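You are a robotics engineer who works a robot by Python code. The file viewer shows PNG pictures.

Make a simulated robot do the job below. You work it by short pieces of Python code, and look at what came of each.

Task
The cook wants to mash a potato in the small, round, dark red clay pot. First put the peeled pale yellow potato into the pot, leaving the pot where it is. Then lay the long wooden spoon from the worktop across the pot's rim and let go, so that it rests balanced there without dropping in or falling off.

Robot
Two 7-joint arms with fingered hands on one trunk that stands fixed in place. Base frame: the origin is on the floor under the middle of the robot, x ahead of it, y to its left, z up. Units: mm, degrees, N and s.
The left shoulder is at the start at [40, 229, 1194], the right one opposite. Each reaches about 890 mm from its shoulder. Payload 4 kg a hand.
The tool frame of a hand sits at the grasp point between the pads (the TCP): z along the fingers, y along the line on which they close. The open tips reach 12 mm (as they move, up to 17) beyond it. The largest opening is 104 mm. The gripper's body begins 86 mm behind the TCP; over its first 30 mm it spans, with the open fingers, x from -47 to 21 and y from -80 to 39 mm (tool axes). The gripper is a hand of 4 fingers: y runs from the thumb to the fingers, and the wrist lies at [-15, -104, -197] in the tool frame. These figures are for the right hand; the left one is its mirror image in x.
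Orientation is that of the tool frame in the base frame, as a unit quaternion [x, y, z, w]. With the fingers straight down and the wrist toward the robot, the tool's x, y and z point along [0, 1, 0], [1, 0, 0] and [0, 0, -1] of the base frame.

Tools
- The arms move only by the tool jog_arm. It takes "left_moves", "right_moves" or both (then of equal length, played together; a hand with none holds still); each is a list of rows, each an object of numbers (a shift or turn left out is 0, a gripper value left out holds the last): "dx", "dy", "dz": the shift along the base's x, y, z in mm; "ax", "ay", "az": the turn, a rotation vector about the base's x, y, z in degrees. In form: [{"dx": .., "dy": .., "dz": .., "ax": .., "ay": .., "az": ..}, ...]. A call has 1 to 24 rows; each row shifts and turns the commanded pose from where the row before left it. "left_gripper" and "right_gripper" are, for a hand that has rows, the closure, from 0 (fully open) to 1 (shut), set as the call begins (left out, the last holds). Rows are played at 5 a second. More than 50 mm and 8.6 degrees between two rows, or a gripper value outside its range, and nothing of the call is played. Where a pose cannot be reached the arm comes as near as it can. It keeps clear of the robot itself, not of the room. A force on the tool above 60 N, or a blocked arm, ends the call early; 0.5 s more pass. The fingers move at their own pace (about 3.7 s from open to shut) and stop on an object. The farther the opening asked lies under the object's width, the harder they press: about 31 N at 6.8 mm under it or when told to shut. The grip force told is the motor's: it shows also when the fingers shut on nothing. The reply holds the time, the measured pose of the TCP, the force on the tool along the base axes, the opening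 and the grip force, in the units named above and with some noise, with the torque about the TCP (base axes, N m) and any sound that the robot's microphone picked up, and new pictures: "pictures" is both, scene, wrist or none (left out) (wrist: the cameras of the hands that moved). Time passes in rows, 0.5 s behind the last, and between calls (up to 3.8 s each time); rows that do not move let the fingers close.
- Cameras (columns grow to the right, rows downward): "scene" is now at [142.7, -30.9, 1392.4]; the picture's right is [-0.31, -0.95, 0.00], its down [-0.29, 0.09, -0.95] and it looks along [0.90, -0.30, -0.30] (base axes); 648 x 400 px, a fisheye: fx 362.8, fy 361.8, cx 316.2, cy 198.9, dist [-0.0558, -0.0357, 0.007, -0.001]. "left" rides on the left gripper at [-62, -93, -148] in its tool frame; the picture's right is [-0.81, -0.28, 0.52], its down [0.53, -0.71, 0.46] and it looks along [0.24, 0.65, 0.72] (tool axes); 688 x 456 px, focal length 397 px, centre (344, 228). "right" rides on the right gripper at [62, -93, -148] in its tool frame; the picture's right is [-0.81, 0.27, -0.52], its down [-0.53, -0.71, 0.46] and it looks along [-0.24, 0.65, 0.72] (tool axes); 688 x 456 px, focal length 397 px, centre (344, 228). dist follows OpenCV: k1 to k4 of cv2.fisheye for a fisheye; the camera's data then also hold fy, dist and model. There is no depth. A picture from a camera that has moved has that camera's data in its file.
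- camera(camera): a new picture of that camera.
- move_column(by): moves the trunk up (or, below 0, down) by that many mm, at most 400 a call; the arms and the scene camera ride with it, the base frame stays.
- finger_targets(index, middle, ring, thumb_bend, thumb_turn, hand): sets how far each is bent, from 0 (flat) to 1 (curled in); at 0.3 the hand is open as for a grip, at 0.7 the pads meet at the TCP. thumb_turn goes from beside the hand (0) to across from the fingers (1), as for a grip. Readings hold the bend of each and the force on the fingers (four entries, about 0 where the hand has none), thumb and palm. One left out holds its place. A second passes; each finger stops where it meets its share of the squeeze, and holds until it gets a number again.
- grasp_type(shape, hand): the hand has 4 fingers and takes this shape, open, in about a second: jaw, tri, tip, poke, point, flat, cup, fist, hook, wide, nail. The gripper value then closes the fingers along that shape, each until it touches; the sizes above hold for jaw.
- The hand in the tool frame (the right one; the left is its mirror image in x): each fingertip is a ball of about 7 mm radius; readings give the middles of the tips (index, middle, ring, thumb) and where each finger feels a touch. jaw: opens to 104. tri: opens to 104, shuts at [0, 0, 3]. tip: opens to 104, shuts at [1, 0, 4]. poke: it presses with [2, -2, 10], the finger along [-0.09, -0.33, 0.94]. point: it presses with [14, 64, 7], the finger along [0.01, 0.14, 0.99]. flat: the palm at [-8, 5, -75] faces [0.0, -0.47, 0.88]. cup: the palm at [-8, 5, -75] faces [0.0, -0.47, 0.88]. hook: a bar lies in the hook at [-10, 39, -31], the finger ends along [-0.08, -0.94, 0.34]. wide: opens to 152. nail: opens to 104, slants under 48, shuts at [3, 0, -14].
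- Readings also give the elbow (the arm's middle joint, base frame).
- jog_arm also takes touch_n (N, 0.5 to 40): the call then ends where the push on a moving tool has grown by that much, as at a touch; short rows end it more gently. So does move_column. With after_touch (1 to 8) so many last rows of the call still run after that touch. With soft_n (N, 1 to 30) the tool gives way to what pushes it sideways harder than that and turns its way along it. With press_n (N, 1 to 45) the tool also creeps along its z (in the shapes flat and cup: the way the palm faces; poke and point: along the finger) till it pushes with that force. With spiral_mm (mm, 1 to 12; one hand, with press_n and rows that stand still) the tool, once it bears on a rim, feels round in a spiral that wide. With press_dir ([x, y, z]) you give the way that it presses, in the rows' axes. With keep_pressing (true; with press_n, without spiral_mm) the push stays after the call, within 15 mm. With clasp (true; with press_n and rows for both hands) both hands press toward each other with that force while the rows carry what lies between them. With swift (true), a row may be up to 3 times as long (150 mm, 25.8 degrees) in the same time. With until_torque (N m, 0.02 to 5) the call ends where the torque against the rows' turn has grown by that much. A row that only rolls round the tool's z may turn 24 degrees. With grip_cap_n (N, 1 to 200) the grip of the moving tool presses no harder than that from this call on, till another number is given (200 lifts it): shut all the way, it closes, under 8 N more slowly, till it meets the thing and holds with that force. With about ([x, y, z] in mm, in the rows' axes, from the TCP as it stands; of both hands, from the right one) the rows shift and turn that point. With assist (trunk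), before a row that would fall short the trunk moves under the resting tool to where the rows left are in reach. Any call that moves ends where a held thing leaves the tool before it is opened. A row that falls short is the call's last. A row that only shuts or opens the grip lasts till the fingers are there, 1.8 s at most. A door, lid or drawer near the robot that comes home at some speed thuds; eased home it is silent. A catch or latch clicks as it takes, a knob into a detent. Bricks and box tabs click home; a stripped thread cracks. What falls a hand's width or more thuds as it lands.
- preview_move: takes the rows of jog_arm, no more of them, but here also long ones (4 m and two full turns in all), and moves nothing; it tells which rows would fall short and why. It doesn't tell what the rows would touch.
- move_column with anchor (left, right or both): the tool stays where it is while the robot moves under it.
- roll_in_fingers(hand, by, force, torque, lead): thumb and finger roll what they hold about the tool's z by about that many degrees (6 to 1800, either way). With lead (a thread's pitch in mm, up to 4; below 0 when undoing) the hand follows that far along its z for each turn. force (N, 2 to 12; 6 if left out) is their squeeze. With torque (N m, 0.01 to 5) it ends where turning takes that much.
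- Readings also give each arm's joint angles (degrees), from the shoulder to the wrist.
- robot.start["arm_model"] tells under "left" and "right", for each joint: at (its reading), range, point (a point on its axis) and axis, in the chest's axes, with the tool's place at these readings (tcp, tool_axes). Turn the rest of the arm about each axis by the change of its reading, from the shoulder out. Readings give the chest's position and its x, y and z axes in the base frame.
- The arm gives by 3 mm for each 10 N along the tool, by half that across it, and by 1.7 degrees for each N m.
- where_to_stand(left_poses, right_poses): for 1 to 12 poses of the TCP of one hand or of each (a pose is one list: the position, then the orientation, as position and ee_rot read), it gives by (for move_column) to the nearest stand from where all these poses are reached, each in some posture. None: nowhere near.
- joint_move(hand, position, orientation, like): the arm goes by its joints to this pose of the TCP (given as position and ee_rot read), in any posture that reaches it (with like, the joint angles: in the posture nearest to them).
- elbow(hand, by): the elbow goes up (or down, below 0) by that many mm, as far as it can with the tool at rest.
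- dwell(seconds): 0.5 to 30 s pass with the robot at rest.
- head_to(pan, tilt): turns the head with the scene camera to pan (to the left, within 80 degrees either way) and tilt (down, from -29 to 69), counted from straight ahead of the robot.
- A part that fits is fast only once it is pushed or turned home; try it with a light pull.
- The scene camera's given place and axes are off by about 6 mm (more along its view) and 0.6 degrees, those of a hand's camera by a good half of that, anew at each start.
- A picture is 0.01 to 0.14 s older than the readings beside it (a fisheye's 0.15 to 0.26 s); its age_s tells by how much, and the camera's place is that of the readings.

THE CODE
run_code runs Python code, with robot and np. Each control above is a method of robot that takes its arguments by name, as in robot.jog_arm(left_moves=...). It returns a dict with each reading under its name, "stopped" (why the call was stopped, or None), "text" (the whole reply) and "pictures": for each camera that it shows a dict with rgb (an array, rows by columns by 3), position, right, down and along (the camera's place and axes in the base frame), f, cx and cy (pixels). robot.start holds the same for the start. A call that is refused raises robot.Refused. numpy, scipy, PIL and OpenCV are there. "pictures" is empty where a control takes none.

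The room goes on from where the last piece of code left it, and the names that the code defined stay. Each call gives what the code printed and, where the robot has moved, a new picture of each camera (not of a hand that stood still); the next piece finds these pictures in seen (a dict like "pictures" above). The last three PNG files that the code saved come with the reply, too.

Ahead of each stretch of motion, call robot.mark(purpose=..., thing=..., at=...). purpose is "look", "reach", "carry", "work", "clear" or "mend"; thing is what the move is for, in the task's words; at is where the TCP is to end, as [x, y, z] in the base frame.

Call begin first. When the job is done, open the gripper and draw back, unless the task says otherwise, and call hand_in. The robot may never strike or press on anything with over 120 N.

Request:
begin()

```text
The code runs in /workdir/runs/start0.
clock: 0.0
left_position: [441.1, 108.7, 1400.7]
left_ee_rot: [0.708, 0.706, 0.0, -0.001]
left_force: [-0.9, 1.1, 0.4]
left_ft_torque: [0.02, 0.0, 0.01]
left_width: 103.7
left_gripper_force: 0.0
left_shape: jaw
left_bend: [0.3, 0.3, 0.3, 0.3, 0.97]
left_finger forces: [0.0, 0.0, 0.0, 0.0, 0.0, 0.1]
left_fingertips: [[-6.2, 58.3, 2.8], [11.4, 58.8, 4.3], [28.2, 60.5, -0.3], [0.2, -59.6, 2.0]]
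left_joint angles: [134.2, 30.0, -73.0, 91.9, 96.7, -110.0, 63.9]
left_elbow: [257.7, 375.8, 1421.1]
right_position: [343.2, -178.3, 1312.5]
right_ee_rot: [0.708, 0.706, -0.001, 0.0]
right_force: [-0.3, 0.0, -0.1]
right_ft_torque: [-0.01, 0.0, -0.05]
right_width: 103.9
right_gripper_force: 0.0
right_shape: jaw
right_bend: [0.3, 0.3, 0.3, 0.3, 0.97]
right_finger forces: [0.0, 0.1, 0.0, 0.0, 0.0, 0.0]
right_fingertips: [[6.6, 58.7, 3.1], [-10.1, 58.7, 3.9], [-28.1, 59.3, -0.2], [-0.5, -59.1, 3.0]]
right_joint angles: [125.6, 47.3, -59.7, 123.5, -74.5, 114.6, -100.7]
right_elbow: [236.9, -464.5, 1352.2]
trunk travel left (down, up): [-399.0, 108.0]
chest position: [17.1, -0.3, 1193.7]
chest axes: [[0.9999, -0.0004, -0.0134], [0.0004, 1.0, 0.0], [0.0134, 0.0, 0.9999]]
head pan, tilt: [-18.2, 17.0]
at 0 s; pictures: scene, right, left
```

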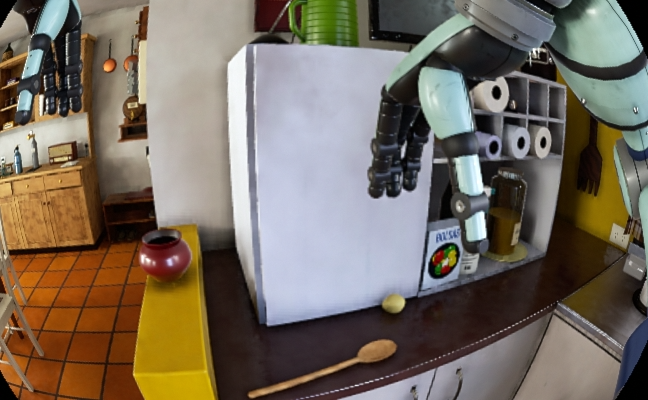

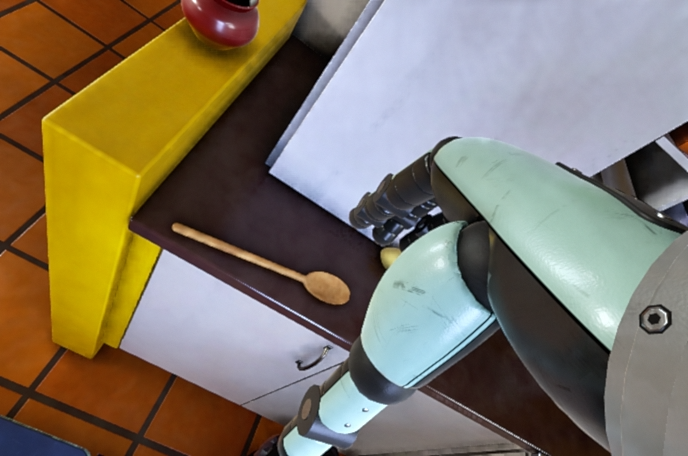

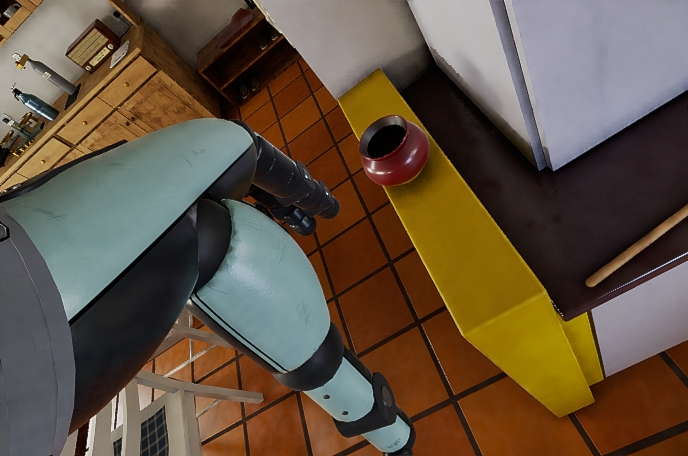

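```python
import numpy as np, cv2, json
from PIL import Image
np.set_printoptions(precision=3, suppress=True)
S=robot.start
print(S.keys())
for k,p in S['pictures'].items():
    print(k,{a:b for a,b in p.items() if a!='rgb'})
    Image.fromarray(p['rgb']).resize((p['rgb'].shape[1]*2,p['rgb'].shape[0]*2),Image.LANCZOS).save(f's0_{k}.png')
print(S['arm_model'])
```

```text
dict_keys(['stopped', 'text', 'clock', 'left_position', 'left_ee_rot', 'left_force', 'left_ft_torque', 'left_width', 'left_gripper_force', 'left_shape', 'left_bend', 'left_finger forces', 'left_fingertips', 'left_joint angles', 'left_elbow', 'right_position', 'right_ee_rot', 'right_force', 'right_ft_torque', 'right_width', 'right_gripper_force', 'right_shape', 'right_bend', 'right_finger forces', 'right_fingertips', 'right_joint angles', 'right_elbow', 'trunk travel left (down, up)', 'chest position', 'chest axes', 'head pan, tilt', 'pictures', 'arm_model'])
scene {'position': array([ 142.7,  -30.9, 1392.4]), 'right': array([-0.312, -0.95 ,  0.004]), 'down': array([-0.29 ,  0.091, -0.953]), 'along': array([ 0.904, -0.299, -0.304]), 'f': 362.8, 'cx': 316.2, 'cy': 198.9, 'fy': 361.8, 'dist': array([-0.056, -0.036,  0.007, -0.001]), 'model': 'fisheye', 'age_s': 0.202}
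right {'position': array([ 250.5, -112.3, 1461.5]), 'right': array([ 0.27 , -0.812,  0.517]), 'down': array([-0.715, -0.529, -0.457]), 'along': array([ 0.645, -0.246, -0.724]), 'f': 397.4, 'cx': 344.0, 'cy': 228.0, 'age_s': 0.043}
left {'position': array([ 348. ,   47.8, 1547.9]), 'right': array([-0.275, -0.81 , -0.518]), 'down': array([-0.715,  0.533, -0.453]), 'along': array([ 0.643,  0.245, -0.726]), 'f': 397.4, 'cx': 344.0, 'cy': 228.0, 'age_s': 0.051}
{'left': {'at': [134.23, 29.99, -73.04, 91.89, 96.7, -109.96, 63.88], 'range': [[-66.0, 170.0], [-23.0, 147.0], [-147.0, 147.0], [2.0, 144.0], [-164.0, 164.0], [-115.0, 115.0], [-172.0, 172.0]], 'point': [[24.0, 157.9, 0.7], [24.0, 228.9, 0.7], [87.3, 280.6, 64.0], [239.0, 375.9, 228.2], [269.0, 305.0, 300.3], [292.9, 123.9, 412.7], [327.1, 123.9, 369.6]], 'axis': [[0.0, -1.0, 0.0], [-0.7071, 0.0, 0.7071], [-0.6124, -0.4999, -0.6124], [0.7794, -0.2526, -0.5733], [-0.1116, 0.8445, -0.5238], [-0.7031, -0.4396, -0.5589], [-0.622, -0.0007, 0.783]], 'slides': [False, False, False, False, False, False, False], 'tcp': [402.3, 109.0, 218.1], 'tool_axes': [[0.0002, 1.0, 0.0011], [0.9997, -0.0002, 0.0255], [0.0255, 0.001, -0.9997]]}, 'right': {'at': [125.64, 47.28, -59.69, 123.47, -74.51, 114.61, -100.69], 'range': [[-66.0, 170.0], [-23.0, 147.0], [-147.0, 147.0], [2.0, 144.0], [-164.0, 164.0], [-115.0, 115.0], [-172.0, 172.0]], 'point': [[24.0, -157.9, 0.7], [24.0, -228.9, 0.7], [80.4, -304.8, 42.3], [218.5, -464.2, 163.2], [223.2, -382.8, 230.1], [196.4, -191.0, 322.5], [230.7, -191.1, 279.5]], 'axis': [[0.0, -1.0, 0.0], [0.5935, 0.0, -0.8048], [0.546, -0.7347, 0.4027], [-0.8108, -0.3423, 0.4748], [-0.1252, 0.8938, 0.4307], [-0.7675, 0.1878, -0.6129], [0.6237, -0.002, -0.7817]], 'slides': [False, False, False, False, False, False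, False], 'tcp': [306.3, -176.4, 128.2], 'tool_axes': [[0.003, 1.0, -0.0001], [0.9996, -0.003, 0.0277], [0.0277, -0.0002, -0.9996]]}}
at 0 s; pictures: s0_scene.png, s0_right.png, s0_left.png
```

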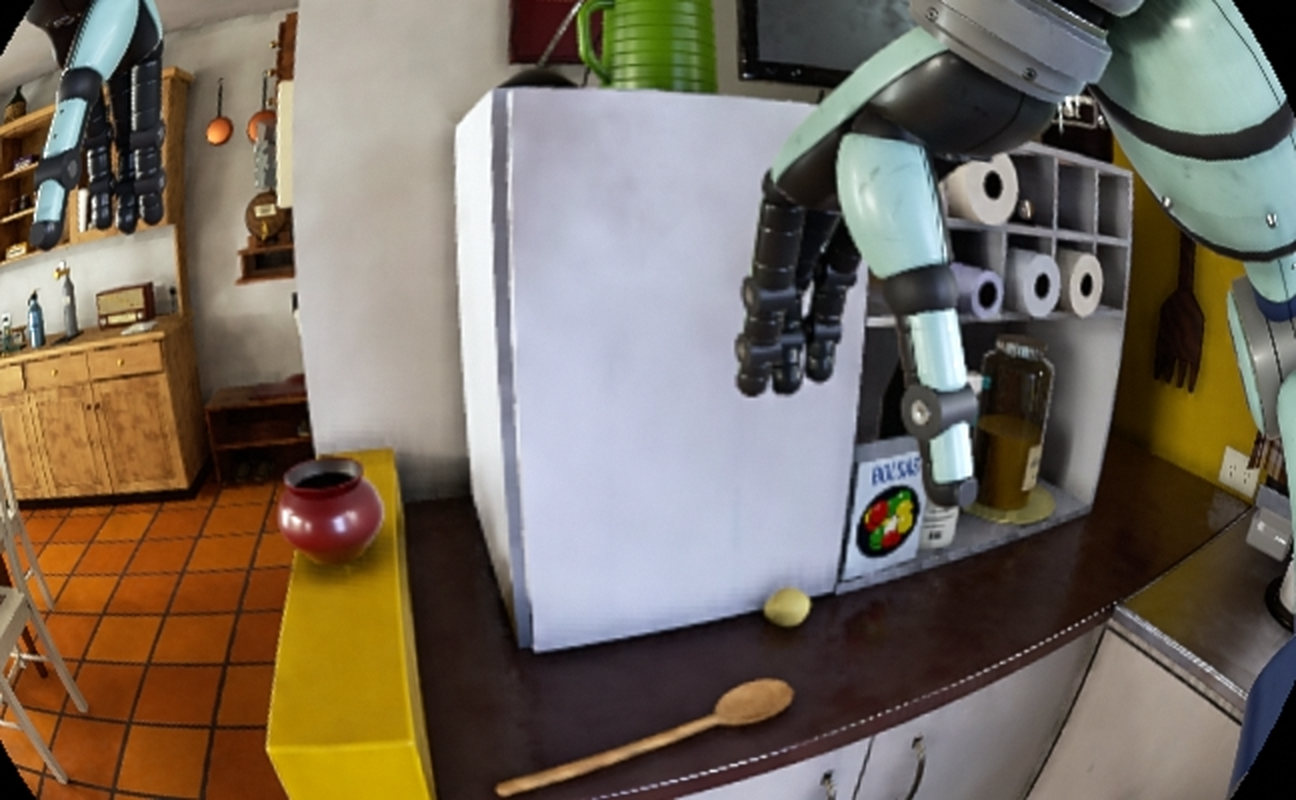

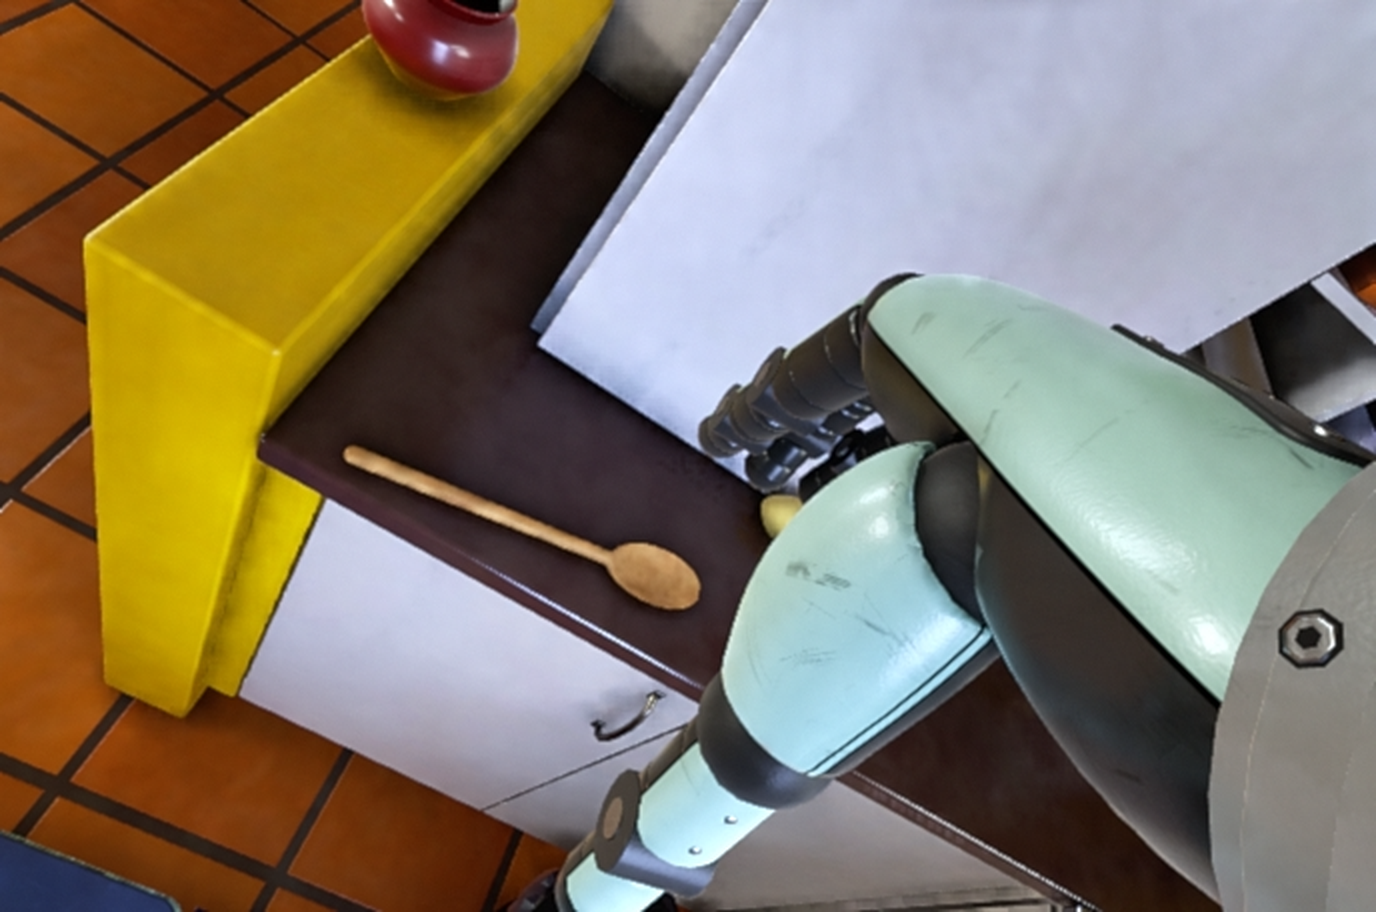

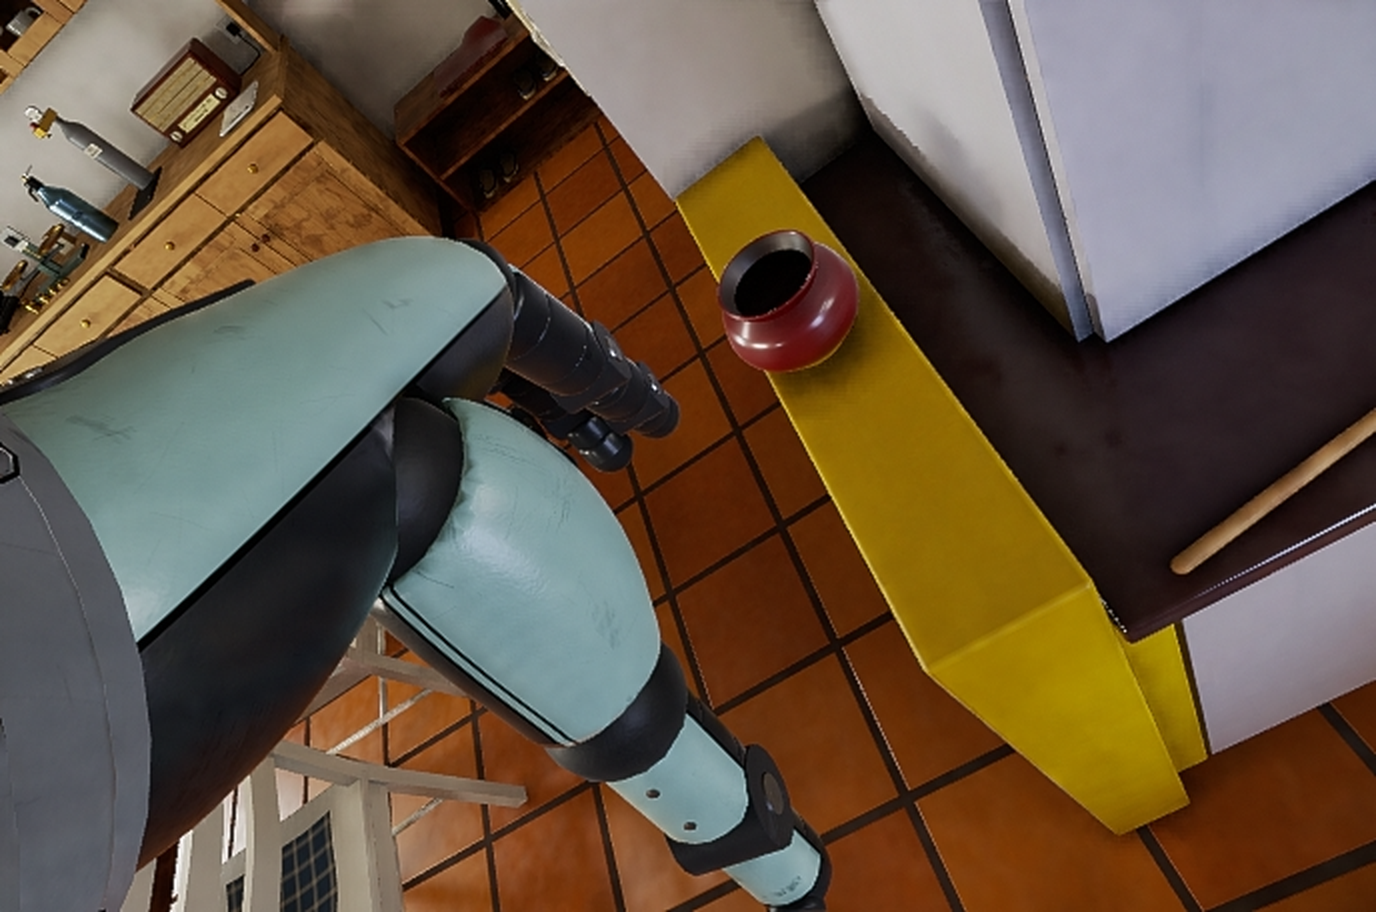

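```python
from scipy.spatial.transform import Rotation as R
from scipy.optimize import least_squares
def ray(p,u,v):
    if p.get('model')=='fisheye':
        K=np.array([[p['f'],0,p['cx']],[0,p['fy'],p['cy']],[0,0,1]])
        x,y=cv2.fisheye.undistortPoints(np.array([[[u,v]]],float),K,np.array(p['dist'],float))[0,0]
    else:
        x,y=(u-p['cx'])/p['f'],(v-p['cy'])/p['f']
    d=x*np.array(p['right'])+y*np.array(p['down'])+np.array(p['along'])
    return np.array(p['position'],float),d/np.linalg.norm(d)
def proj(p,X):
    X=np.atleast_2d(X)-p['position']
    M=np.array([p['right'],p['down'],p['along']])
    c=X@np.linalg.inv(M)
    x,y=c[:,0]/c[:,2],c[:,1]/c[:,2]
    if p.get('model')=='fisheye':
        r=np.hypot(x,y)+1e-12;t=np.arctan(r);k=p['dist']
        td=t*(1+k[0]*t**2+k[1]*t**4+k[2]*t**6+k[3]*t**8)
        return np.c_[p['cx']+p['f']*x*td/r,p['cy']+p['fy']*y*td/r]
    return np.c_[p['cx']+p['f']*x,p['cy']+p['f']*y]
def tri(obs):
    A=np.zeros((3,3));b=np.zeros(3)
    rs=[ray(*o) for o in obs]
    for o,d in rs:
        M=np.eye(3)-np.outer(d,d);A+=M;b+=M@o
    X=np.linalg.solve(A,b)
    return X,[round(float(np.linalg.norm(np.cross(X-o,d))),1) for o,d in rs]
def onz(p,u,v,z):
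    o,d=ray(p,u,v);return o+d*(z-o[2])/d[2]
def crop(p,box,name,s=6,pts=None,gamma=1.0):
    im=p['rgb']
    if gamma!=1: im=(255*(im/255.)**gamma).astype(np.uint8)
    x0,y0,x1,y1=box
    c=np.array(Image.fromarray(im).crop(box).resize(((x1-x0)*s,(y1-y0)*s),Image.BICUBIC))
    step=10 if s>=5 else 20
    for x in range((x0//step+1)*step,x1,step):
        X=int((x-x0+.5)*s);cv2.line(c,(X,0),(X,8),(0,255,0),1);cv2.putText(c,str(x),(X-12,20),0,0.35,(0,255,0),1)
    for y in range((y0//step+1)*step,y1,step):
        Y=int((y-y0+.5)*s);cv2.line(c,(0,Y),(8,Y),(0,255,0),1);cv2.putText(c,str(y),(10,Y+4),0,0.35,(0,255,0),1)
    if pts is not None:
        for u,v in pts: cv2.circle(c,(int((u-x0+.5)*s),int((v-y0+.5)*s)),2,(0,255,255),-1)
    Image.fromarray(c).save(name)
P0=S['pictures'];sc,rc,lc=P0['scene'],P0['right'],P0['left']
h=lambda a,b:(a/2-.25,b/2-.25)
print('handle end',tri([(sc,*h(499,790)),(rc,*h(346,453)),(lc,*h(1175,568))]))
print('fridge corner',tri([(sc,*h(535,652)),(rc,*h(538,345)),(lc,*h(1107,342))]))
print('yellow FL',tri([(sc,*h(268,748)),(rc,*h(86,240)),(lc,*h(930,675))]))
print('yellow FR',tri([(sc,*h(416,743)),(rc,*h(276,352)),(lc,*h(1088,583))]))
print('yellow back R',tri([(sc,*h(392,449)),(lc,*h(760,136))]))
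print('spoon tip',tri([(sc,*h(794,689)),(rc,*h(699,594))]))
print('spoon neck',tri([(sc,*h(717,719)),(rc,*h(610,559))]))
print('potato',tri([(sc,*h(787,607)),(rc,*h(785,518))]))
print('pot rim',tri([(sc,*h(323,474)),(lc,*h(767,275))]))
print('counter corner',tri([(rc,*h(261,438)),(lc,*h(1128,632))]))
crop(sc,(120,215,210,295),'a.png',10);crop(lc,(345,100,445,200),'b.png',9,gamma=.7);crop(sc,(340,280,430,375),'c.png',10)
```

```text
handle end (array([560.784, -51.614, 913.769]), [0.4, 2.1, 2.1])
fridge corner (array([ 755.918, -126.141,  912.006]), [1.1, 1.7, 2.2])
yellow FL (array([ 543.813,  126.036, 1004.729]), [1.4, 1.5, 0.3])
yellow FR (array([550.285,   8.045, 996.631]), [1.5, 2.1, 1.3])
yellow back R (array([1203.931,    8.891,  990.894]), [1.3, 1.3])
spoon tip (array([ 611.016, -354.866,  911.794]), [2.5, 2.5])
spoon neck (array([ 597.189, -266.534,  911.836]), [0.2, 0.2])
potato (array([ 723.835, -406.759,  931.036]), [0.7, 0.7])
pot rim (array([ 871.483,   77.479, 1095.386]), [0.4, 0.4])
counter corner (array([537.711,  -0.241, 911.524]), [1.0, 1.0])
at 0 s; pictures: a.png, b.png, c.png
```

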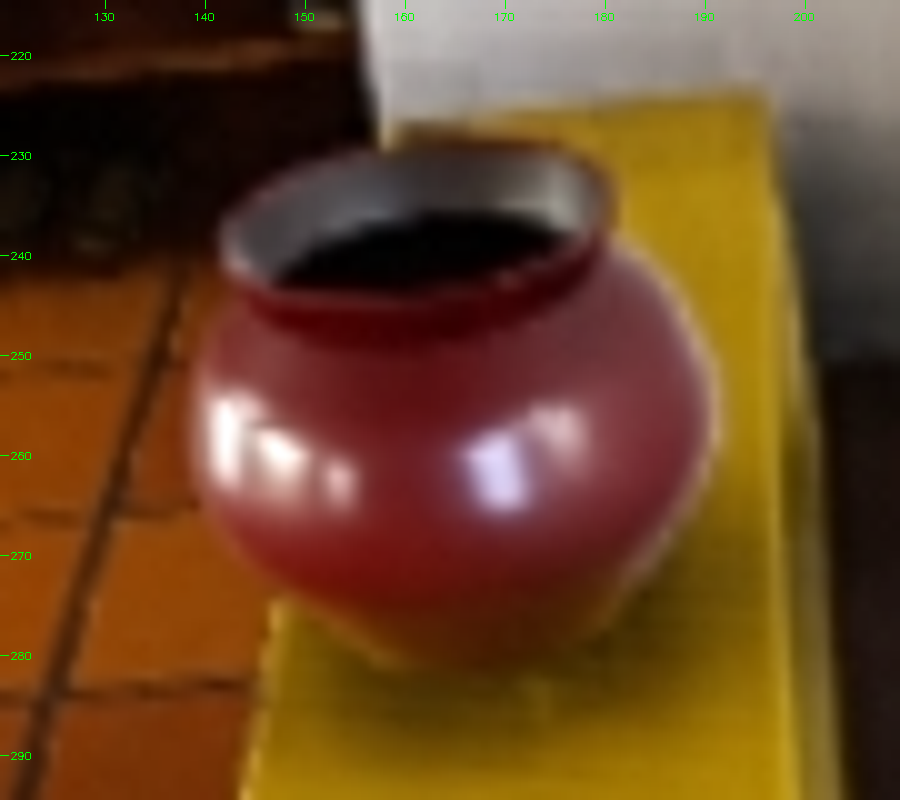

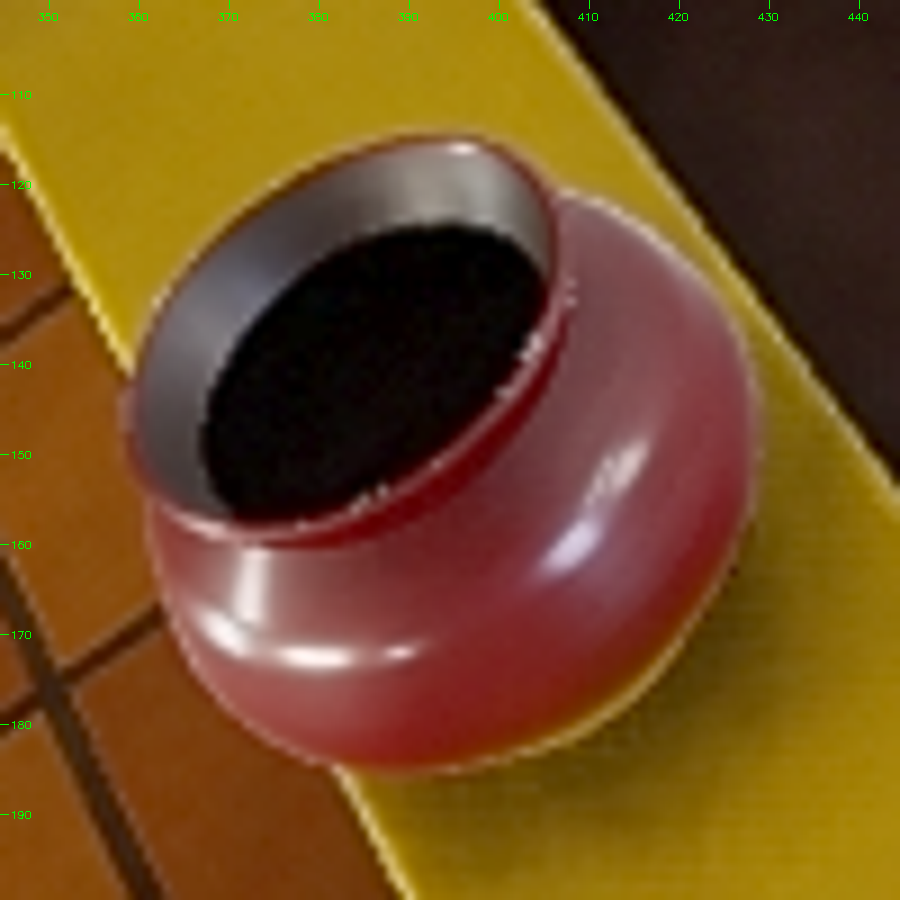

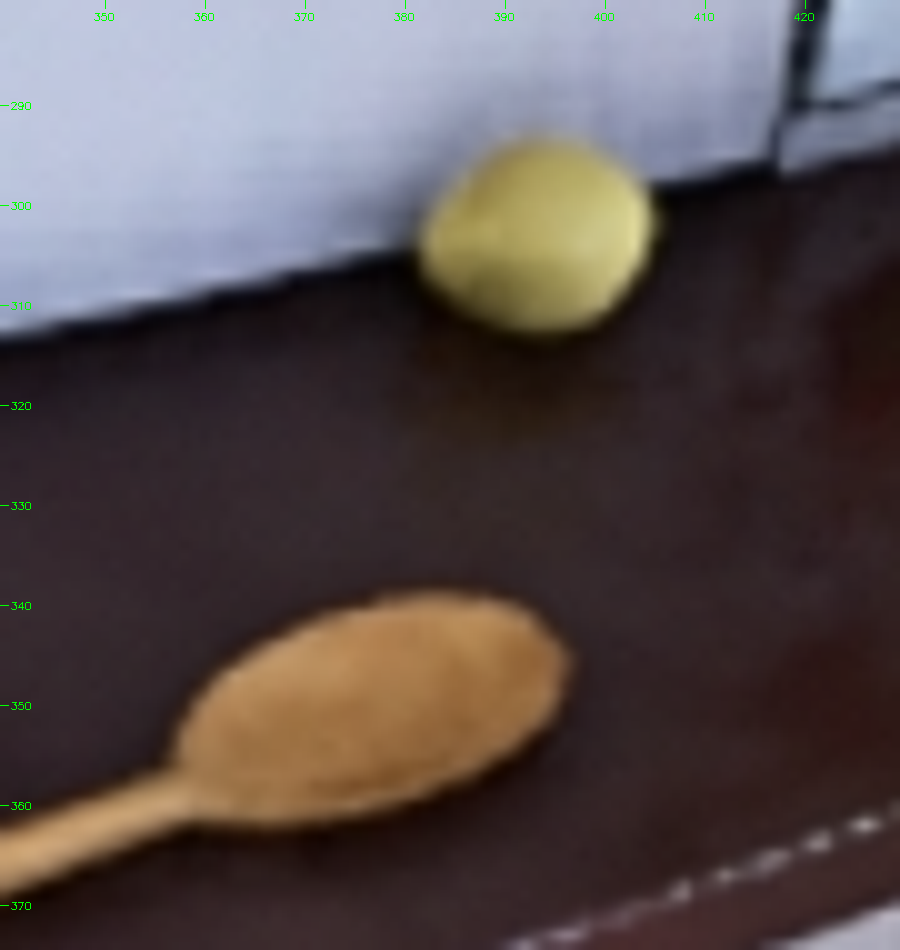

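```python
def px(box,s,pts): return [(box[0]+x/s-.5,box[1]+y/s-.5) for x,y in pts]
rimL=px((345,100),9,[(440,133),(510,150),(552,205),(558,270),(535,350),(470,440),(380,500),(260,533),(180,515),(135,455),(133,380),(165,300),(240,215),(340,155)])
rimS=px((120,215),10,[(222,240),(260,190),(350,155),(460,143),(560,155),(607,195),(580,245),(490,280),(380,297),(270,288)])
def fitcirc(obs,x0):
    def f(x):
        r=[]
        for p,pts in obs:
            t=np.linspace(0,2*np.pi,1440)
            c=proj(p,np.c_[x[0]+x[3]*np.cos(t),x[1]+x[3]*np.sin(t),np.full_like(t,x[2])])
            for q in pts:
                r.append(cv2.pointPolygonTest((c*100).astype(np.float32),(q[0]*100,q[1]*100),True)/100)
        return r
    s=least_squares(f,x0,diff_step=1e-3);return s.x,np.std(s.fun)
print(fitcirc([(lc,rimL),(sc,rimS)],[871,77,1095,43]))
neckL=px((345,100),9,[(203,440),(225,360),(290,280),(370,235),(450,225),(520,245),(215,495)])
neckS=px((120,215),10,[(272,275),(330,235),(420,213),(500,215),(560,232)])
print(fitcirc([(lc,neckL),(sc,neckS)],[871,77,1080,36]))
for z in (900,905,910):
    print(z,'fridge base',[onz(sc,u,v,z) for u,v in [(267.5,326),(340,313.5),(380,304.5),(417,295.5)]])
    print('potato',onz(sc,393.5,303,z+22))
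o,d1=ray(sc,381.5,304.5);o,d2=ray(sc,405.3,301.5);o,d3=ray(sc,393.5,292.7);o,d4=ray(sc,394,313)
D=np.linalg.norm(np.array([724,-407,930])-o);print(D*np.linalg.norm(d1-d2),D*np.linalg.norm(d3-d4))
AM=S['arm_model']
def fk(side,q,chest=None,axes=None,full=False):
    m=AM[side];Rm=np.eye(3);t=np.zeros(3);pts=[]
    for i in range(7):
        a=np.array(m['axis'][i]);a=a/np.linalg.norm(a);p=np.array(m['point'][i])
        pts.append(Rm@p+t)
        Ri=R.from_rotvec(a*np.radians(q[i]-m['at'][i])).as_matrix()
        t=Rm@(p-Ri@p)+t;Rm=Rm@Ri
    pos=Rm@np.array(m['tcp'])+t;Ro=Rm@np.array(m['tool_axes']).T
    C=np.array(S['chest position'] if chest is None else chest);A=np.array(S['chest axes'] if axes is None else axes).T
    if full: return A@pos+C,A@Ro,np.array(pts)@A.T+C
    return A@pos+C,A@Ro
for s in('left','right'):
    print(fk(s,S[s+'_joint angles'],full=True),S[s+'_position'])
```

```text
(array([ 875.334,   78.078, 1095.516,   45.45 ]), np.float64(0.3911707078645915))
(array([ 875.852,   78.392, 1080.686,   37.003]), np.float64(0.34457213070923737))
900 fridge base [array([ 770.324, -127.719,  900.   ]), array([ 769.005, -296.446,  900.   ]), array([ 769.934, -400.044,  900.   ]), array([ 769.184, -506.217,  900.   ])]
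potato [ 735.416 -415.742  922.   ]
905 fridge base [array([ 763.951, -126.736,  905.   ]), array([ 762.645, -293.75 ,  905.   ]), array([ 763.564, -396.296,  905.   ]), array([ 762.823, -501.39 ,  905.   ])]
potato [ 729.115 -411.652  927.   ]
910 fridge base [array([ 757.578, -125.753,  910.   ]), array([ 756.286, -291.053,  910.   ]), array([ 757.195, -392.547,  910.   ]), array([ 756.461, -496.563,  910.   ])]
potato [ 722.815 -407.561  932.   ]
54.80762493700283 47.30872427139649
(array([ 422.251,  108.655, 1406.322]), array([[ 0.   ,  1.   ,  0.012],
       [ 1.   , -0.   ,  0.001],
       [ 0.001,  0.012, -1.   ]]), array([[  41.17 ,  157.59 , 1194.078],
       [  41.199,  228.59 , 1194.078],
       [ 105.387,  280.281, 1256.484],
       [ 259.367,  375.564, 1418.555],
       [ 290.283,  304.67 , 1490.271],
       [ 315.557,  123.598, 1602.413],
       [ 349.157,  123.587, 1558.844]])) [441.1, 108.7, 1400.7]
(array([ 325.042, -176.893, 1317.435]), array([[ 0.003,  1.   ,  0.014],
       [ 1.   , -0.003, -0.001],
       [-0.   ,  0.014, -1.   ]]), array([[  41.044, -158.21 , 1194.078],
       [  41.015, -229.21 , 1194.078],
       [  97.944, -305.157, 1234.863],
       [ 237.628, -464.674, 1353.768],
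       [ 243.308, -383.255, 1420.569],
       [ 217.905, -191.413, 1513.275],
       [ 251.591, -191.533, 1469.794]])) [343.2, -178.3, 1312.5]
at 0 s; pictures: none, as the robot has not moved
```

```python
r=robot.camera(camera='scene');print(r['text']);print(r.keys())
p=r['pictures']['scene'];print({a:b for a,b in p.items() if a!='rgb'})
def tips(r,s): return np.array(r[s+'_position'])+R.from_quat(r[s+'_ee_rot']).apply(r[s+'_fingertips'])
pts=np.r_[proj(p,tips(S,'right')),proj(p,tips(S,'left'))];print(pts)
crop(p,(350,150,510,270),'a.png',6,pts,gamma=.6);crop(p,(0,60,120,150),'b.png',8,pts,gamma=.6)
r=robot.preview_move(right_moves=[{'dx':100}]);print(r)
```

```text
taken
dict_keys(['stopped', 'text', 'taken', 'pictures'])
{'position': array([ 142.7,  -30.9, 1392.4]), 'right': array([-0.312, -0.95 ,  0.004]), 'down': array([-0.29 ,  0.091, -0.953]), 'along': array([ 0.904, -0.299, -0.304]), 'f': 362.8, 'cx': 316.2, 'cy': 198.9, 'fy': 361.8, 'dist': array([-0.056, -0.036,  0.007, -0.001]), 'model': 'fisheye', 'age_s': 0.202}
[[378.614 188.278]
 [395.51  187.643]
 [412.707 181.458]
 [477.33  239.744]
 [ 77.334 102.287]
 [ 63.923 106.443]
 [ 52.15  104.725]
 [ 24.142 111.022]]
{'stopped': None, 'text': 'every row is in reach\nright fingertips at the last pose, as now bent (base frame): [[498.0, -171.0, 1310.0], [499.0, -188.0, 1309.0], [499.0, -205.0, 1313.0], [381.0, -176.0, 1311.0]]', 'every row is in reach': '', 'right fingertips at the last pose, as now bent (base frame)': [[498.0, -171.0, 1310.0], [499.0, -188.0, 1309.0], [499.0, -205.0, 1313.0], [381.0, -176.0, 1311.0]], 'pictures': {}}
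at 0 s; pictures: scene, a.png, b.png
```

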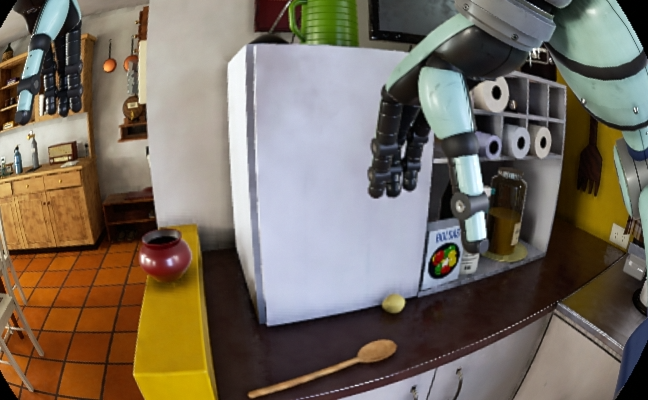

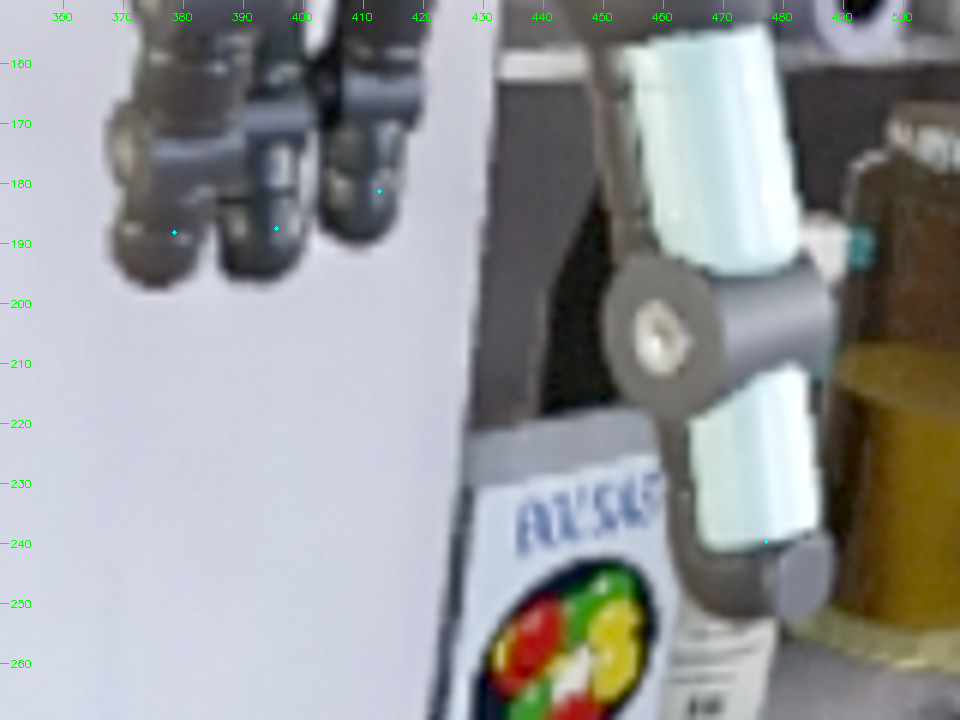

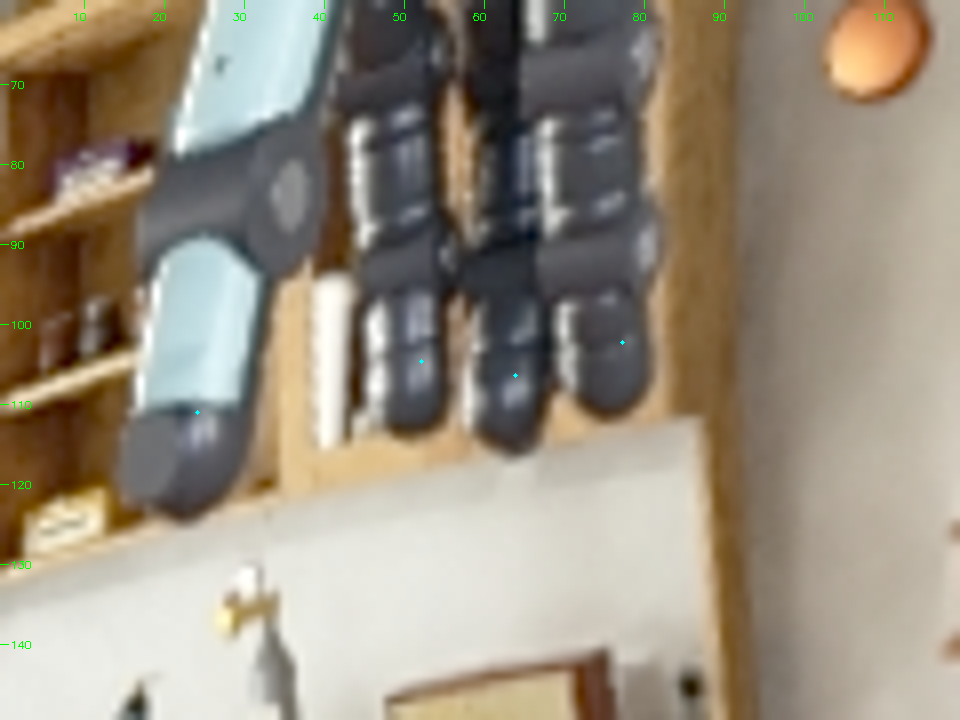

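```python
CH=np.array([34.5,-0.6,1193.4]);AX=R.from_rotvec([0,0.0267,0]).as_matrix().T
for s in('left','right'):
    print(fk(s,S[s+'_joint angles'],CH,AX)[0],S[s+'_position'])
for e in (2,5,10,15,20,25,30,40):
    q=list(AM['right']['at']);q[3]=e
    _,_,pp=fk('right',q,CH,AX,True);print(e,np.linalg.norm(pp[5]-pp[1]))
print(pp[1])
R0=R.from_matrix(np.array([[0,1,0],[1,0,0],[0,0,-1]]).T)
def ori(yaw=0,pitch=0,roll=0):
    # yaw about z; pitch>0: fingers point forward; roll about the horizontal forward axis
    return R.from_euler('z',yaw,degrees=True)*R.from_euler('y',-pitch,degrees=True)*R.from_euler('x',roll,degrees=True)*R0
def wts(side,p,o):
    try:
        r=robot.where_to_stand(**{side+'_poses':[list(map(float,p))+list(map(float,o.as_quat()))]});return r['text']
    except robot.Refused as e: return str(e)
for pit in (20,30,40,45,50,60):
    print('R pot',pit,wts('right',[875,78,1095],ori(20,pit)))
for pit in (0,10,15,20,30,40):
    print('L pot',pit,wts('left',[875,78,1095],ori(-5,pit)))
for pit in (0,10,20,30):
    print('R potato',pit,wts('right',[727,-410,928],ori(0,pit)))
print('L potato',wts('left',[727,-410,928],ori(-40,60)))
```

```text
[ 442.403  108.516 1400.617] [441.1, 108.7, 1400.7]
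[ 344.134 -177.071 1313.029] [343.2, -178.3, 1312.5]
2 661.0171982272777
5 662.082267971253
10 662.850726238755
15 662.3597959096347
20 660.6104168124849
25 657.6059380575266
30 653.3521120648056
40 641.1313789522999
[  58.51  -229.5   1193.459]
R pot 20 by: None
R pot 30 by: None
R pot 40 by: None
R pot 45 by: None
R pot 50 by: None
R pot 60 by: None
L pot 0 by: None
L pot 10 by: None
L pot 15 by: None
L pot 20 by: None
L pot 30 by: None
L pot 40 by: None
R potato 0 by: 0.0
R potato 10 by: -100.0
R potato 20 by: -100.0
R potato 30 by: -100.0
L potato by: None
at 0 s; pictures: scene
```

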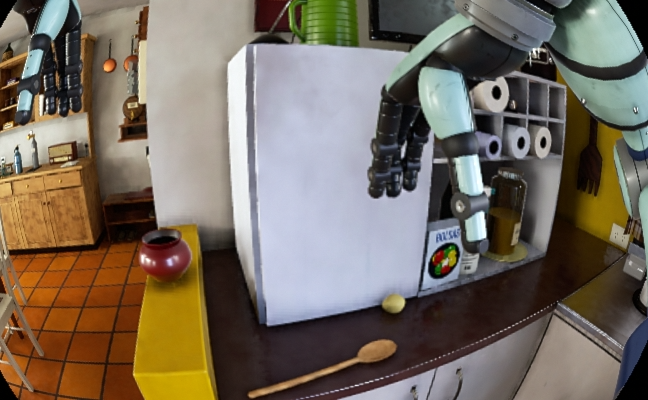

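```python
import time
t=time.time()
def maxx(side,y,z,o,lo=700,hi=900):
    for i in range(6):
        m=(lo+hi)/2
        if 'None' in wts(side,[m,y,z],o): hi=m
        else: lo=m
    return lo,wts(side,[lo,y,z],o)
for pit in (0,30,45,60):
    print('L',pit,maxx('left',78,1095,ori(-8,pit)),time.time()-t)
print('R',maxx('right',78,1095,ori(17,60)))
def prev(side,p,o,cur=None):
    cur=cur or S
    d=np.array(p)-cur[side+'_position'];a=np.degrees((o*R.from_quat(cur[side+'_ee_rot']).inv()).as_rotvec())
    return robot.preview_move(**{side+'_moves':[dict(zip(['dx','dy','dz','ax','ay','az'],map(float,np.r_[d,a])))]})['text']
for pit in (20,30,40,50):
    print(pit,prev('left',[875,78,1095],ori(-8,pit)))
print(prev('right',[875,78,1170],ori(17,58)))
```

```text
L 0 (756.25, 'by: 100.0') 0.785038948059082
L 30 (843.75, 'by: 0.0') 1.616401195526123
L 45 (868.75, 'by: 0.0') 2.404078960418701
L 60 (878.125, 'by: -100.0') 3.104816198348999
R (834.375, 'by: -100.0')
20 left hand would fall short: row 1 (row 1: the arm is stretched; short by 29.0 mm and 1.0 degrees; no clear posture reaches the last pose from here; with assist the robot looks for a place from which the rows are in reach)
left fingertips at the last pose, as now bent (base frame): [[926.0, 65.0, 1112.0], [930.0, 82.0, 1111.0], [932.0, 99.0, 1115.0], [818.0, 86.0, 1073.0]]
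30 every row is in reach
left fingertips at the last pose, as now bent (base frame): [[923.0, 66.0, 1121.0], [926.0, 82.0, 1121.0], [927.0, 99.0, 1125.0], [823.0, 85.0, 1063.0]]
40 every row is in reach
left fingertips at the last pose, as now bent (base frame): [[917.0, 66.0, 1130.0], [921.0, 83.0, 1130.0], [921.0, 100.0, 1133.0], [829.0, 85.0, 1055.0]]
50 every row is in reach
left fingertips at the last pose, as now bent (base frame): [[910.0, 67.0, 1137.0], [914.0, 84.0, 1137.0], [914.0, 101.0, 1141.0], [836.0, 84.0, 1048.0]]
right hand would fall short: row 1 (row 1: joint 5 at its end (1 is at the shoulder); short by 87.0 mm and 9.0 degrees; another posture of the arm reaches the last pose; with assist the robot looks for a place from which the rows are in reach)
right fingertips at the last pose, as now bent (base frame): [[902.0, 95.0, 1218.0], [908.0, 79.0, 1219.0], [910.0, 62.0, 1221.0], [844.0, 71.0, 1119.0]]
at 0 s; pictures: scene
```

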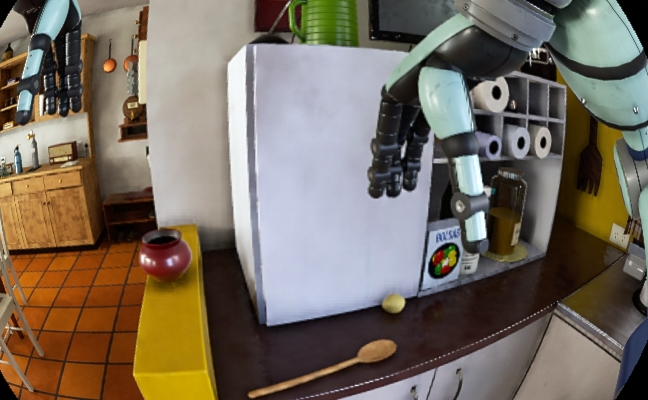

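```python
def rel_ori(az,th,rho,side='right'):
    sg=1 if side=='right' else -1
    w=np.array([15*sg,104,197.]);w/=np.linalg.norm(w)
    e2=np.array([1,0,0.])-w[0]*w;e2/=np.linalg.norm(e2);T=np.c_[w,e2,np.cross(w,e2)]
    B=R.from_euler('ZYX',[az,th,-rho*sg],degrees=True).as_matrix()
    return R.from_matrix(B@T.T)
def side_ori(az,phi,lean=0):
    return R.from_euler('z',az,degrees=True)*R.from_euler('y',-phi,degrees=True)*ori(90,lean)
KEY=['dx','dy','dz','ax','ay','az']
def rows_of(p0,o0,wps):
    rows=[]
    for p,o in wps:
        d=np.array(p,float)-p0;a=np.degrees((o*o0.inv()).as_rotvec())
        rows.append(dict(zip(KEY,map(float,np.r_[d,a]))));p0=np.array(p,float);o0=o
    return rows
def pose(r,s): return np.array(r[s+'_position'],float),R.from_quat(r[s+'_ee_rot'])
def prevw(side,wps,cur):
    return robot.preview_move(**{side+'_moves':rows_of(*pose(cur,side),wps)})['text']
print(rel_ori(20.6,18,80).as_matrix())
G=np.array([727,-410,929.])
for az,phi in((0,45),(-10,45),(0,35)):
  og=side_ori(az,phi)
  for th in (12,18,22):
    orl=rel_ori(20.6,th,80)
    w=[(G-120*og.apply([0,0,1]),og),(G,og),(G+[-60,20,90],og),([690,-100,1130],rel_ori(15,25,80)),([800,60,1150],orl),([872,77,1135],orl),([872,77,1105],orl)]
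    print(az,phi,th,prevw('right',w,S))
```

```text
[[-0.285  0.164  0.944]
 [ 0.078  0.986 -0.147]
 [-0.955  0.031 -0.294]]
0 45 12 right hand would fall short: row 1, 2, 3, 4, 5, 6, 7 (row 1: joint 7 at its end (1 is at the shoulder); short by 253.0 mm and 52.0 degrees; no clear posture reaches the last pose from here; with assist the robot looks for a place from which the rows are in reach)
right fingertips at the last pose, as now bent (base frame): [[879.0, 136.0, 1104.0], [884.0, 135.0, 1121.0], [883.0, 134.0, 1138.0], [861.0, 20.0, 1100.0]]
0 45 18 right hand would fall short: row 1, 2, 3, 4, 6, 7 (row 1: joint 7 at its end (1 is at the shoulder); short by 253.0 mm and 52.0 degrees; no clear posture reaches the last pose from here; with assist the robot looks for a place from which the rows are in reach)
right fingertips at the last pose, as now bent (base frame): [[879.0, 136.0, 1101.0], [885.0, 136.0, 1117.0], [886.0, 135.0, 1134.0], [861.0, 20.0, 1103.0]]
0 45 22 right hand would fall short: row 1, 2, 3, 4, 6, 7 (row 1: joint 7 at its end (1 is at the shoulder); short by 253.0 mm and 52.0 degrees; no clear posture reaches the last pose from here; with assist the robot looks for a place from which the rows are in reach)
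right fingertips at the last pose, as now bent (base frame): [[879.0, 136.0, 1099.0], [886.0, 136.0, 1114.0], [888.0, 135.0, 1132.0], [861.0, 20.0, 1105.0]]
-10 45 12 right hand would fall short: row 1, 2, 3, 4, 5, 6, 7 (row 1: joint 7 at its end (1 is at the shoulder); short by 224.0 mm and 43.0 degrees; no clear posture reaches the last pose from here; with assist the robot looks for a place from which the rows are in reach)
right fingertips at the last pose, as now bent (base frame): [[879.0, 136.0, 1104.0], [884.0, 135.0, 1121.0], [883.0, 134.0, 1138.0], [861.0, 20.0, 1100.0]]
-10 45 18 right hand would fall short: row 1, 2, 3, 4, 6, 7 (row 1: joint 7 at its end (1 is at the shoulder); short by 224.0 mm and 43.0 degrees; no clear posture reaches the last pose from here; with assist the robot looks for a place from which the rows are in reach)
right fingertips at the last pose, as now bent (base frame): [[879.0, 136.0, 1101.0], [885.0, 136.0, 1117.0], [886.0, 135.0, 1134.0], [861.0, 20.0, 1103.0]]
-10 45 22 right hand would fall short: row 1, 2, 3, 4, 6, 7 (row 1: joint 7 at its end (1 is at the shoulder); short by 224.0 mm and 43.0 degrees; no clear posture reaches the last pose from here; with assist the robot looks for a place from which the rows are in reach)
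right fingertips at the last pose, as now bent (base frame): [[879.0, 136.0, 1099.0], [886.0, 136.0, 1114.0], [888.0, 135.0, 1132.0], [861.0, 20.0, 1105.0]]
0 35 12 right hand would fall short: row 1, 2, 3, 4, 5, 6, 7 (row 1: joint 7 at its end (1 is at the shoulder); short by 263.0 mm and 52.0 degrees; no clear posture reaches the last pose from here; with assist the robot looks for a place from which the rows are in reach)
right fingertips at the last pose, as now bent (base frame): [[879.0, 136.0, 1104.0], [884.0, 135.0, 1121.0], [883.0, 134.0, 1138.0], [861.0, 20.0, 1100.0]]
0 35 18 right hand would fall short: row 1, 2, 3, 4, 6, 7 (row 1: joint 7 at its end (1 is at the shoulder); short by 263.0 mm and 52.0 degrees; no clear posture reaches the last pose from here; with assist the robot looks for a place from which the rows are in reach)
right fingertips at the last pose, as now bent (base frame): [[879.0, 136.0, 1101.0], [885.0, 136.0, 1117.0], [886.0, 135.0, 1134.0], [861.0, 20.0, 1103.0]]
0 35 22 right hand would fall short: row 1, 2, 3, 4, 6, 7 (row 1: joint 7 at its end (1 is at the shoulder); short by 263.0 mm and 52.0 degrees; no clear posture reaches the last pose from here; with assist the robot looks for a place from which the rows are in reach)
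right fingertips at the last pose, as now bent (base frame): [[879.0, 136.0, 1099.0], [886.0, 136.0, 1114.0], [888.0, 135.0, 1132.0], [861.0, 20.0, 1105.0]]
at 0 s; pictures: scene
```

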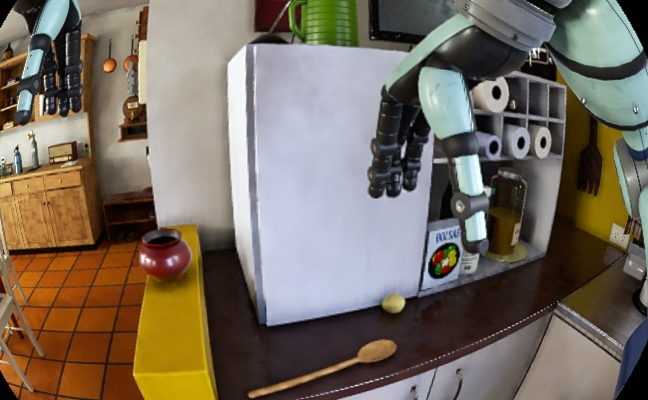

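```python
def ik(side,p,o,q0,ch=None,ax=None,w=0.02):
    ch=CH if ch is None else ch; ax=AX if ax is None else ax
    rg=np.array(AM[side]['range']);q0=np.clip(q0,rg[:,0]+.01,rg[:,1]-.01)
    def f(q):
        P,O=fk(side,q,ch,ax)
        return np.r_[P-p,300*(R.from_matrix(O)*o.inv()).as_rotvec(),w*(q-q0)]
    s=least_squares(f,q0,bounds=(rg[:,0],rg[:,1]),max_nfev=60)
    return s.x,np.linalg.norm(s.fun[:6])
def allik(side,p,o,n=14,seed=0):
    rng=np.random.default_rng(seed);out=[]
    for i in range(n):
        q0=np.r_[rng.uniform(40,110),rng.uniform(0,40),rng.uniform(-100,0),40,rng.uniform(-150,150),rng.uniform(-90,90),rng.uniform(-150,150)]
        q,e=ik(side,np.array(p,float),o,q0)
        out.append((q,e))
    out.sort(key=lambda a:(a[0][5]>0,a[0][2]))
    for q,e in out:
        if e<8: print(np.round(q),round(e,1),np.round(fk(side,q,CH,AX,True)[2][3]))
print('grasp side');allik('right',G,side_ori(0,45))
print('release 80');allik('right',[868,77,1105],rel_ori(20.6,18,80))
print('release 0');allik('right',[868,77,1125],rel_ori(20.6,18,0))
print('start');allik('right',*pose(S,'right'))
```

```text
grasp side
[  73.   52.  -77.   52.  134.  -51. -129.] 0.0 [ 286. -481. 1126.]
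[  64.   49.  -57.   52.  118.  -56. -124.] 0.0 [ 284. -474. 1098.]
[  60.   47.  -47.   52.  110.  -60. -123.] 0.0 [ 285. -467. 1084.]
[  57.   45.  -39.   52.  104.  -62. -122.] 0.0 [ 286. -460. 1072.]
[  92.   50. -118.   52.  -10.   45.   35.] 0.0 [ 301. -476. 1183.]
[ 72.  51. -76.  52. -47.  51.  51.] 0.0 [ 286. -481. 1125.]
[ 67.  50. -64.  52. -56.  54.  54.] 0.0 [ 285. -477. 1109.]
[ 65.  50. -59.  52. -61.  56.  55.] 0.0 [ 284. -475. 1101.]
[ 64.  49. -58.  52. -62.  56.  56.] 0.0 [ 284. -474. 1099.]
[ 58.  45. -40.  52. -76.  62.  58.] 0.0 [ 286. -461. 1073.]
[ 57.  45. -37.  52. -78.  63.  59.] 0.0 [ 286. -458. 1069.]
[ 56.  44. -34.  52. -81.  64.  59.] 0.0 [ 287. -455. 1065.]
[ 52.  38. -18.  52. -94.  71.  59.] 0.0 [ 293. -435. 1044.]
[ 74.   3.  81.  52. 164.  97.  23.] 0.0 [ 388. -278. 1102.]
release 80
[ 101.  -12. -140.   30.   -3.   -2.   67.] 0.0 [ 391. -140. 1229.]
[ 100.  -11. -137.   30.   21.   -2.   40.] 0.0 [ 392. -143. 1226.]
[  94.   -7. -111.   30.   60.   -8.  -26.] 0.0 [ 397. -158. 1204.]
[ 88.  -6. -87.  30.  55. -14. -46.] 0.0 [ 397. -162. 1180.]
[ 77. -11. -42.  30.  35. -23. -74.] 0.1 [ 389. -142. 1139.]
[ 77. -11. -41.  30.  35. -23. -75.] 0.0 [ 388. -141. 1138.]
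[ 74. -16. -20.  30.  25. -26. -88.] 0.0 [ 381. -122. 1128.]
[ 101.  -12. -142.   30.  164.    2.  -98.] 0.1 [ 390. -138. 1230.]
[  88.   -6.  -88.   30. -125.   14.  135.] 0.1 [ 397. -161. 1181.]
[  86.   -7.  -78.   30. -129.   16.  128.] 0.0 [ 397. -160. 1170.]
[  83.   -7.  -69.   30. -133.   18.  122.] 0.0 [ 395. -158. 1161.]
[  81.   -8.  -60.   30. -137.   20.  116.] 0.0 [ 393. -153. 1152.]
[  74.  -18.  -14.   30. -158.   27.   89.] 0.0 [ 379. -117. 1127.]
[ 88. -22.  53.   2. 164.  15.  63.] 7.8 [ 388. -126. 1199.]
release 0
[ 91.  -6. -92.  31.  25. -22.  67.] 0.1 [ 398. -162. 1195.]
[ 88.  -6. -81.  31.  21. -23.  59.] 0.0 [ 397. -162. 1184.]
[ 88.  -6. -79.  31.  20. -23.  58.] 0.0 [ 397. -161. 1182.]
[ 83.  -8. -59.  31.  12. -25.  44.] 0.0 [ 394. -153. 1162.]
[ 81.  -9. -53.  31.  10. -25.  40.] 0.0 [ 393. -150. 1157.]
[ 81. -10. -51.  31.   9. -25.  39.] 0.0 [ 393. -149. 1156.]
[ 77. -15. -26.  31.  -1. -26.  22.] 0.1 [ 385. -128. 1140.]
[ 75. -18. -12.  31.  -7. -25.  12.] 0.4 [ 380. -115. 1136.]
[ 75. -20.  -6.  31.  -9. -25.   8.] 0.1 [ 378. -109. 1136.]
[  85.   -7.  -68.   31. -164.   24. -130.] 0.0 [ 396. -158. 1170.]
[  77.  -22.    1.   27.  164.   23. -172.] 5.7 [ 376. -100. 1146.]
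start
[159.  52. -99. 124. 114. -93.  71.] 0.0 [ 152. -481. 1411.]
[ 131.   49.  -66.  124.  107. -111.   78.] 0.0 [ 240. -472. 1360.]
[ 129.   49.  -64.  124.  107. -112.   78.] 0.0 [ 244. -471. 1358.]
[ 128.   49.  -63.  124.  106. -112.   79.] 0.0 [ 247. -470. 1356.]
[ 125.   47.  -59.  124.  106. -115.   79.] 0.0 [ 258. -465. 1349.]
[ 125.   47.  -59.  124.  106. -115.   79.] 0.0 [ 258. -465. 1349.]
[ 125.   47.  -59.  124.  -74.  115. -101.] 0.0 [ 258. -465. 1349.]
at 0 s; pictures: none, as the robot has not moved
```

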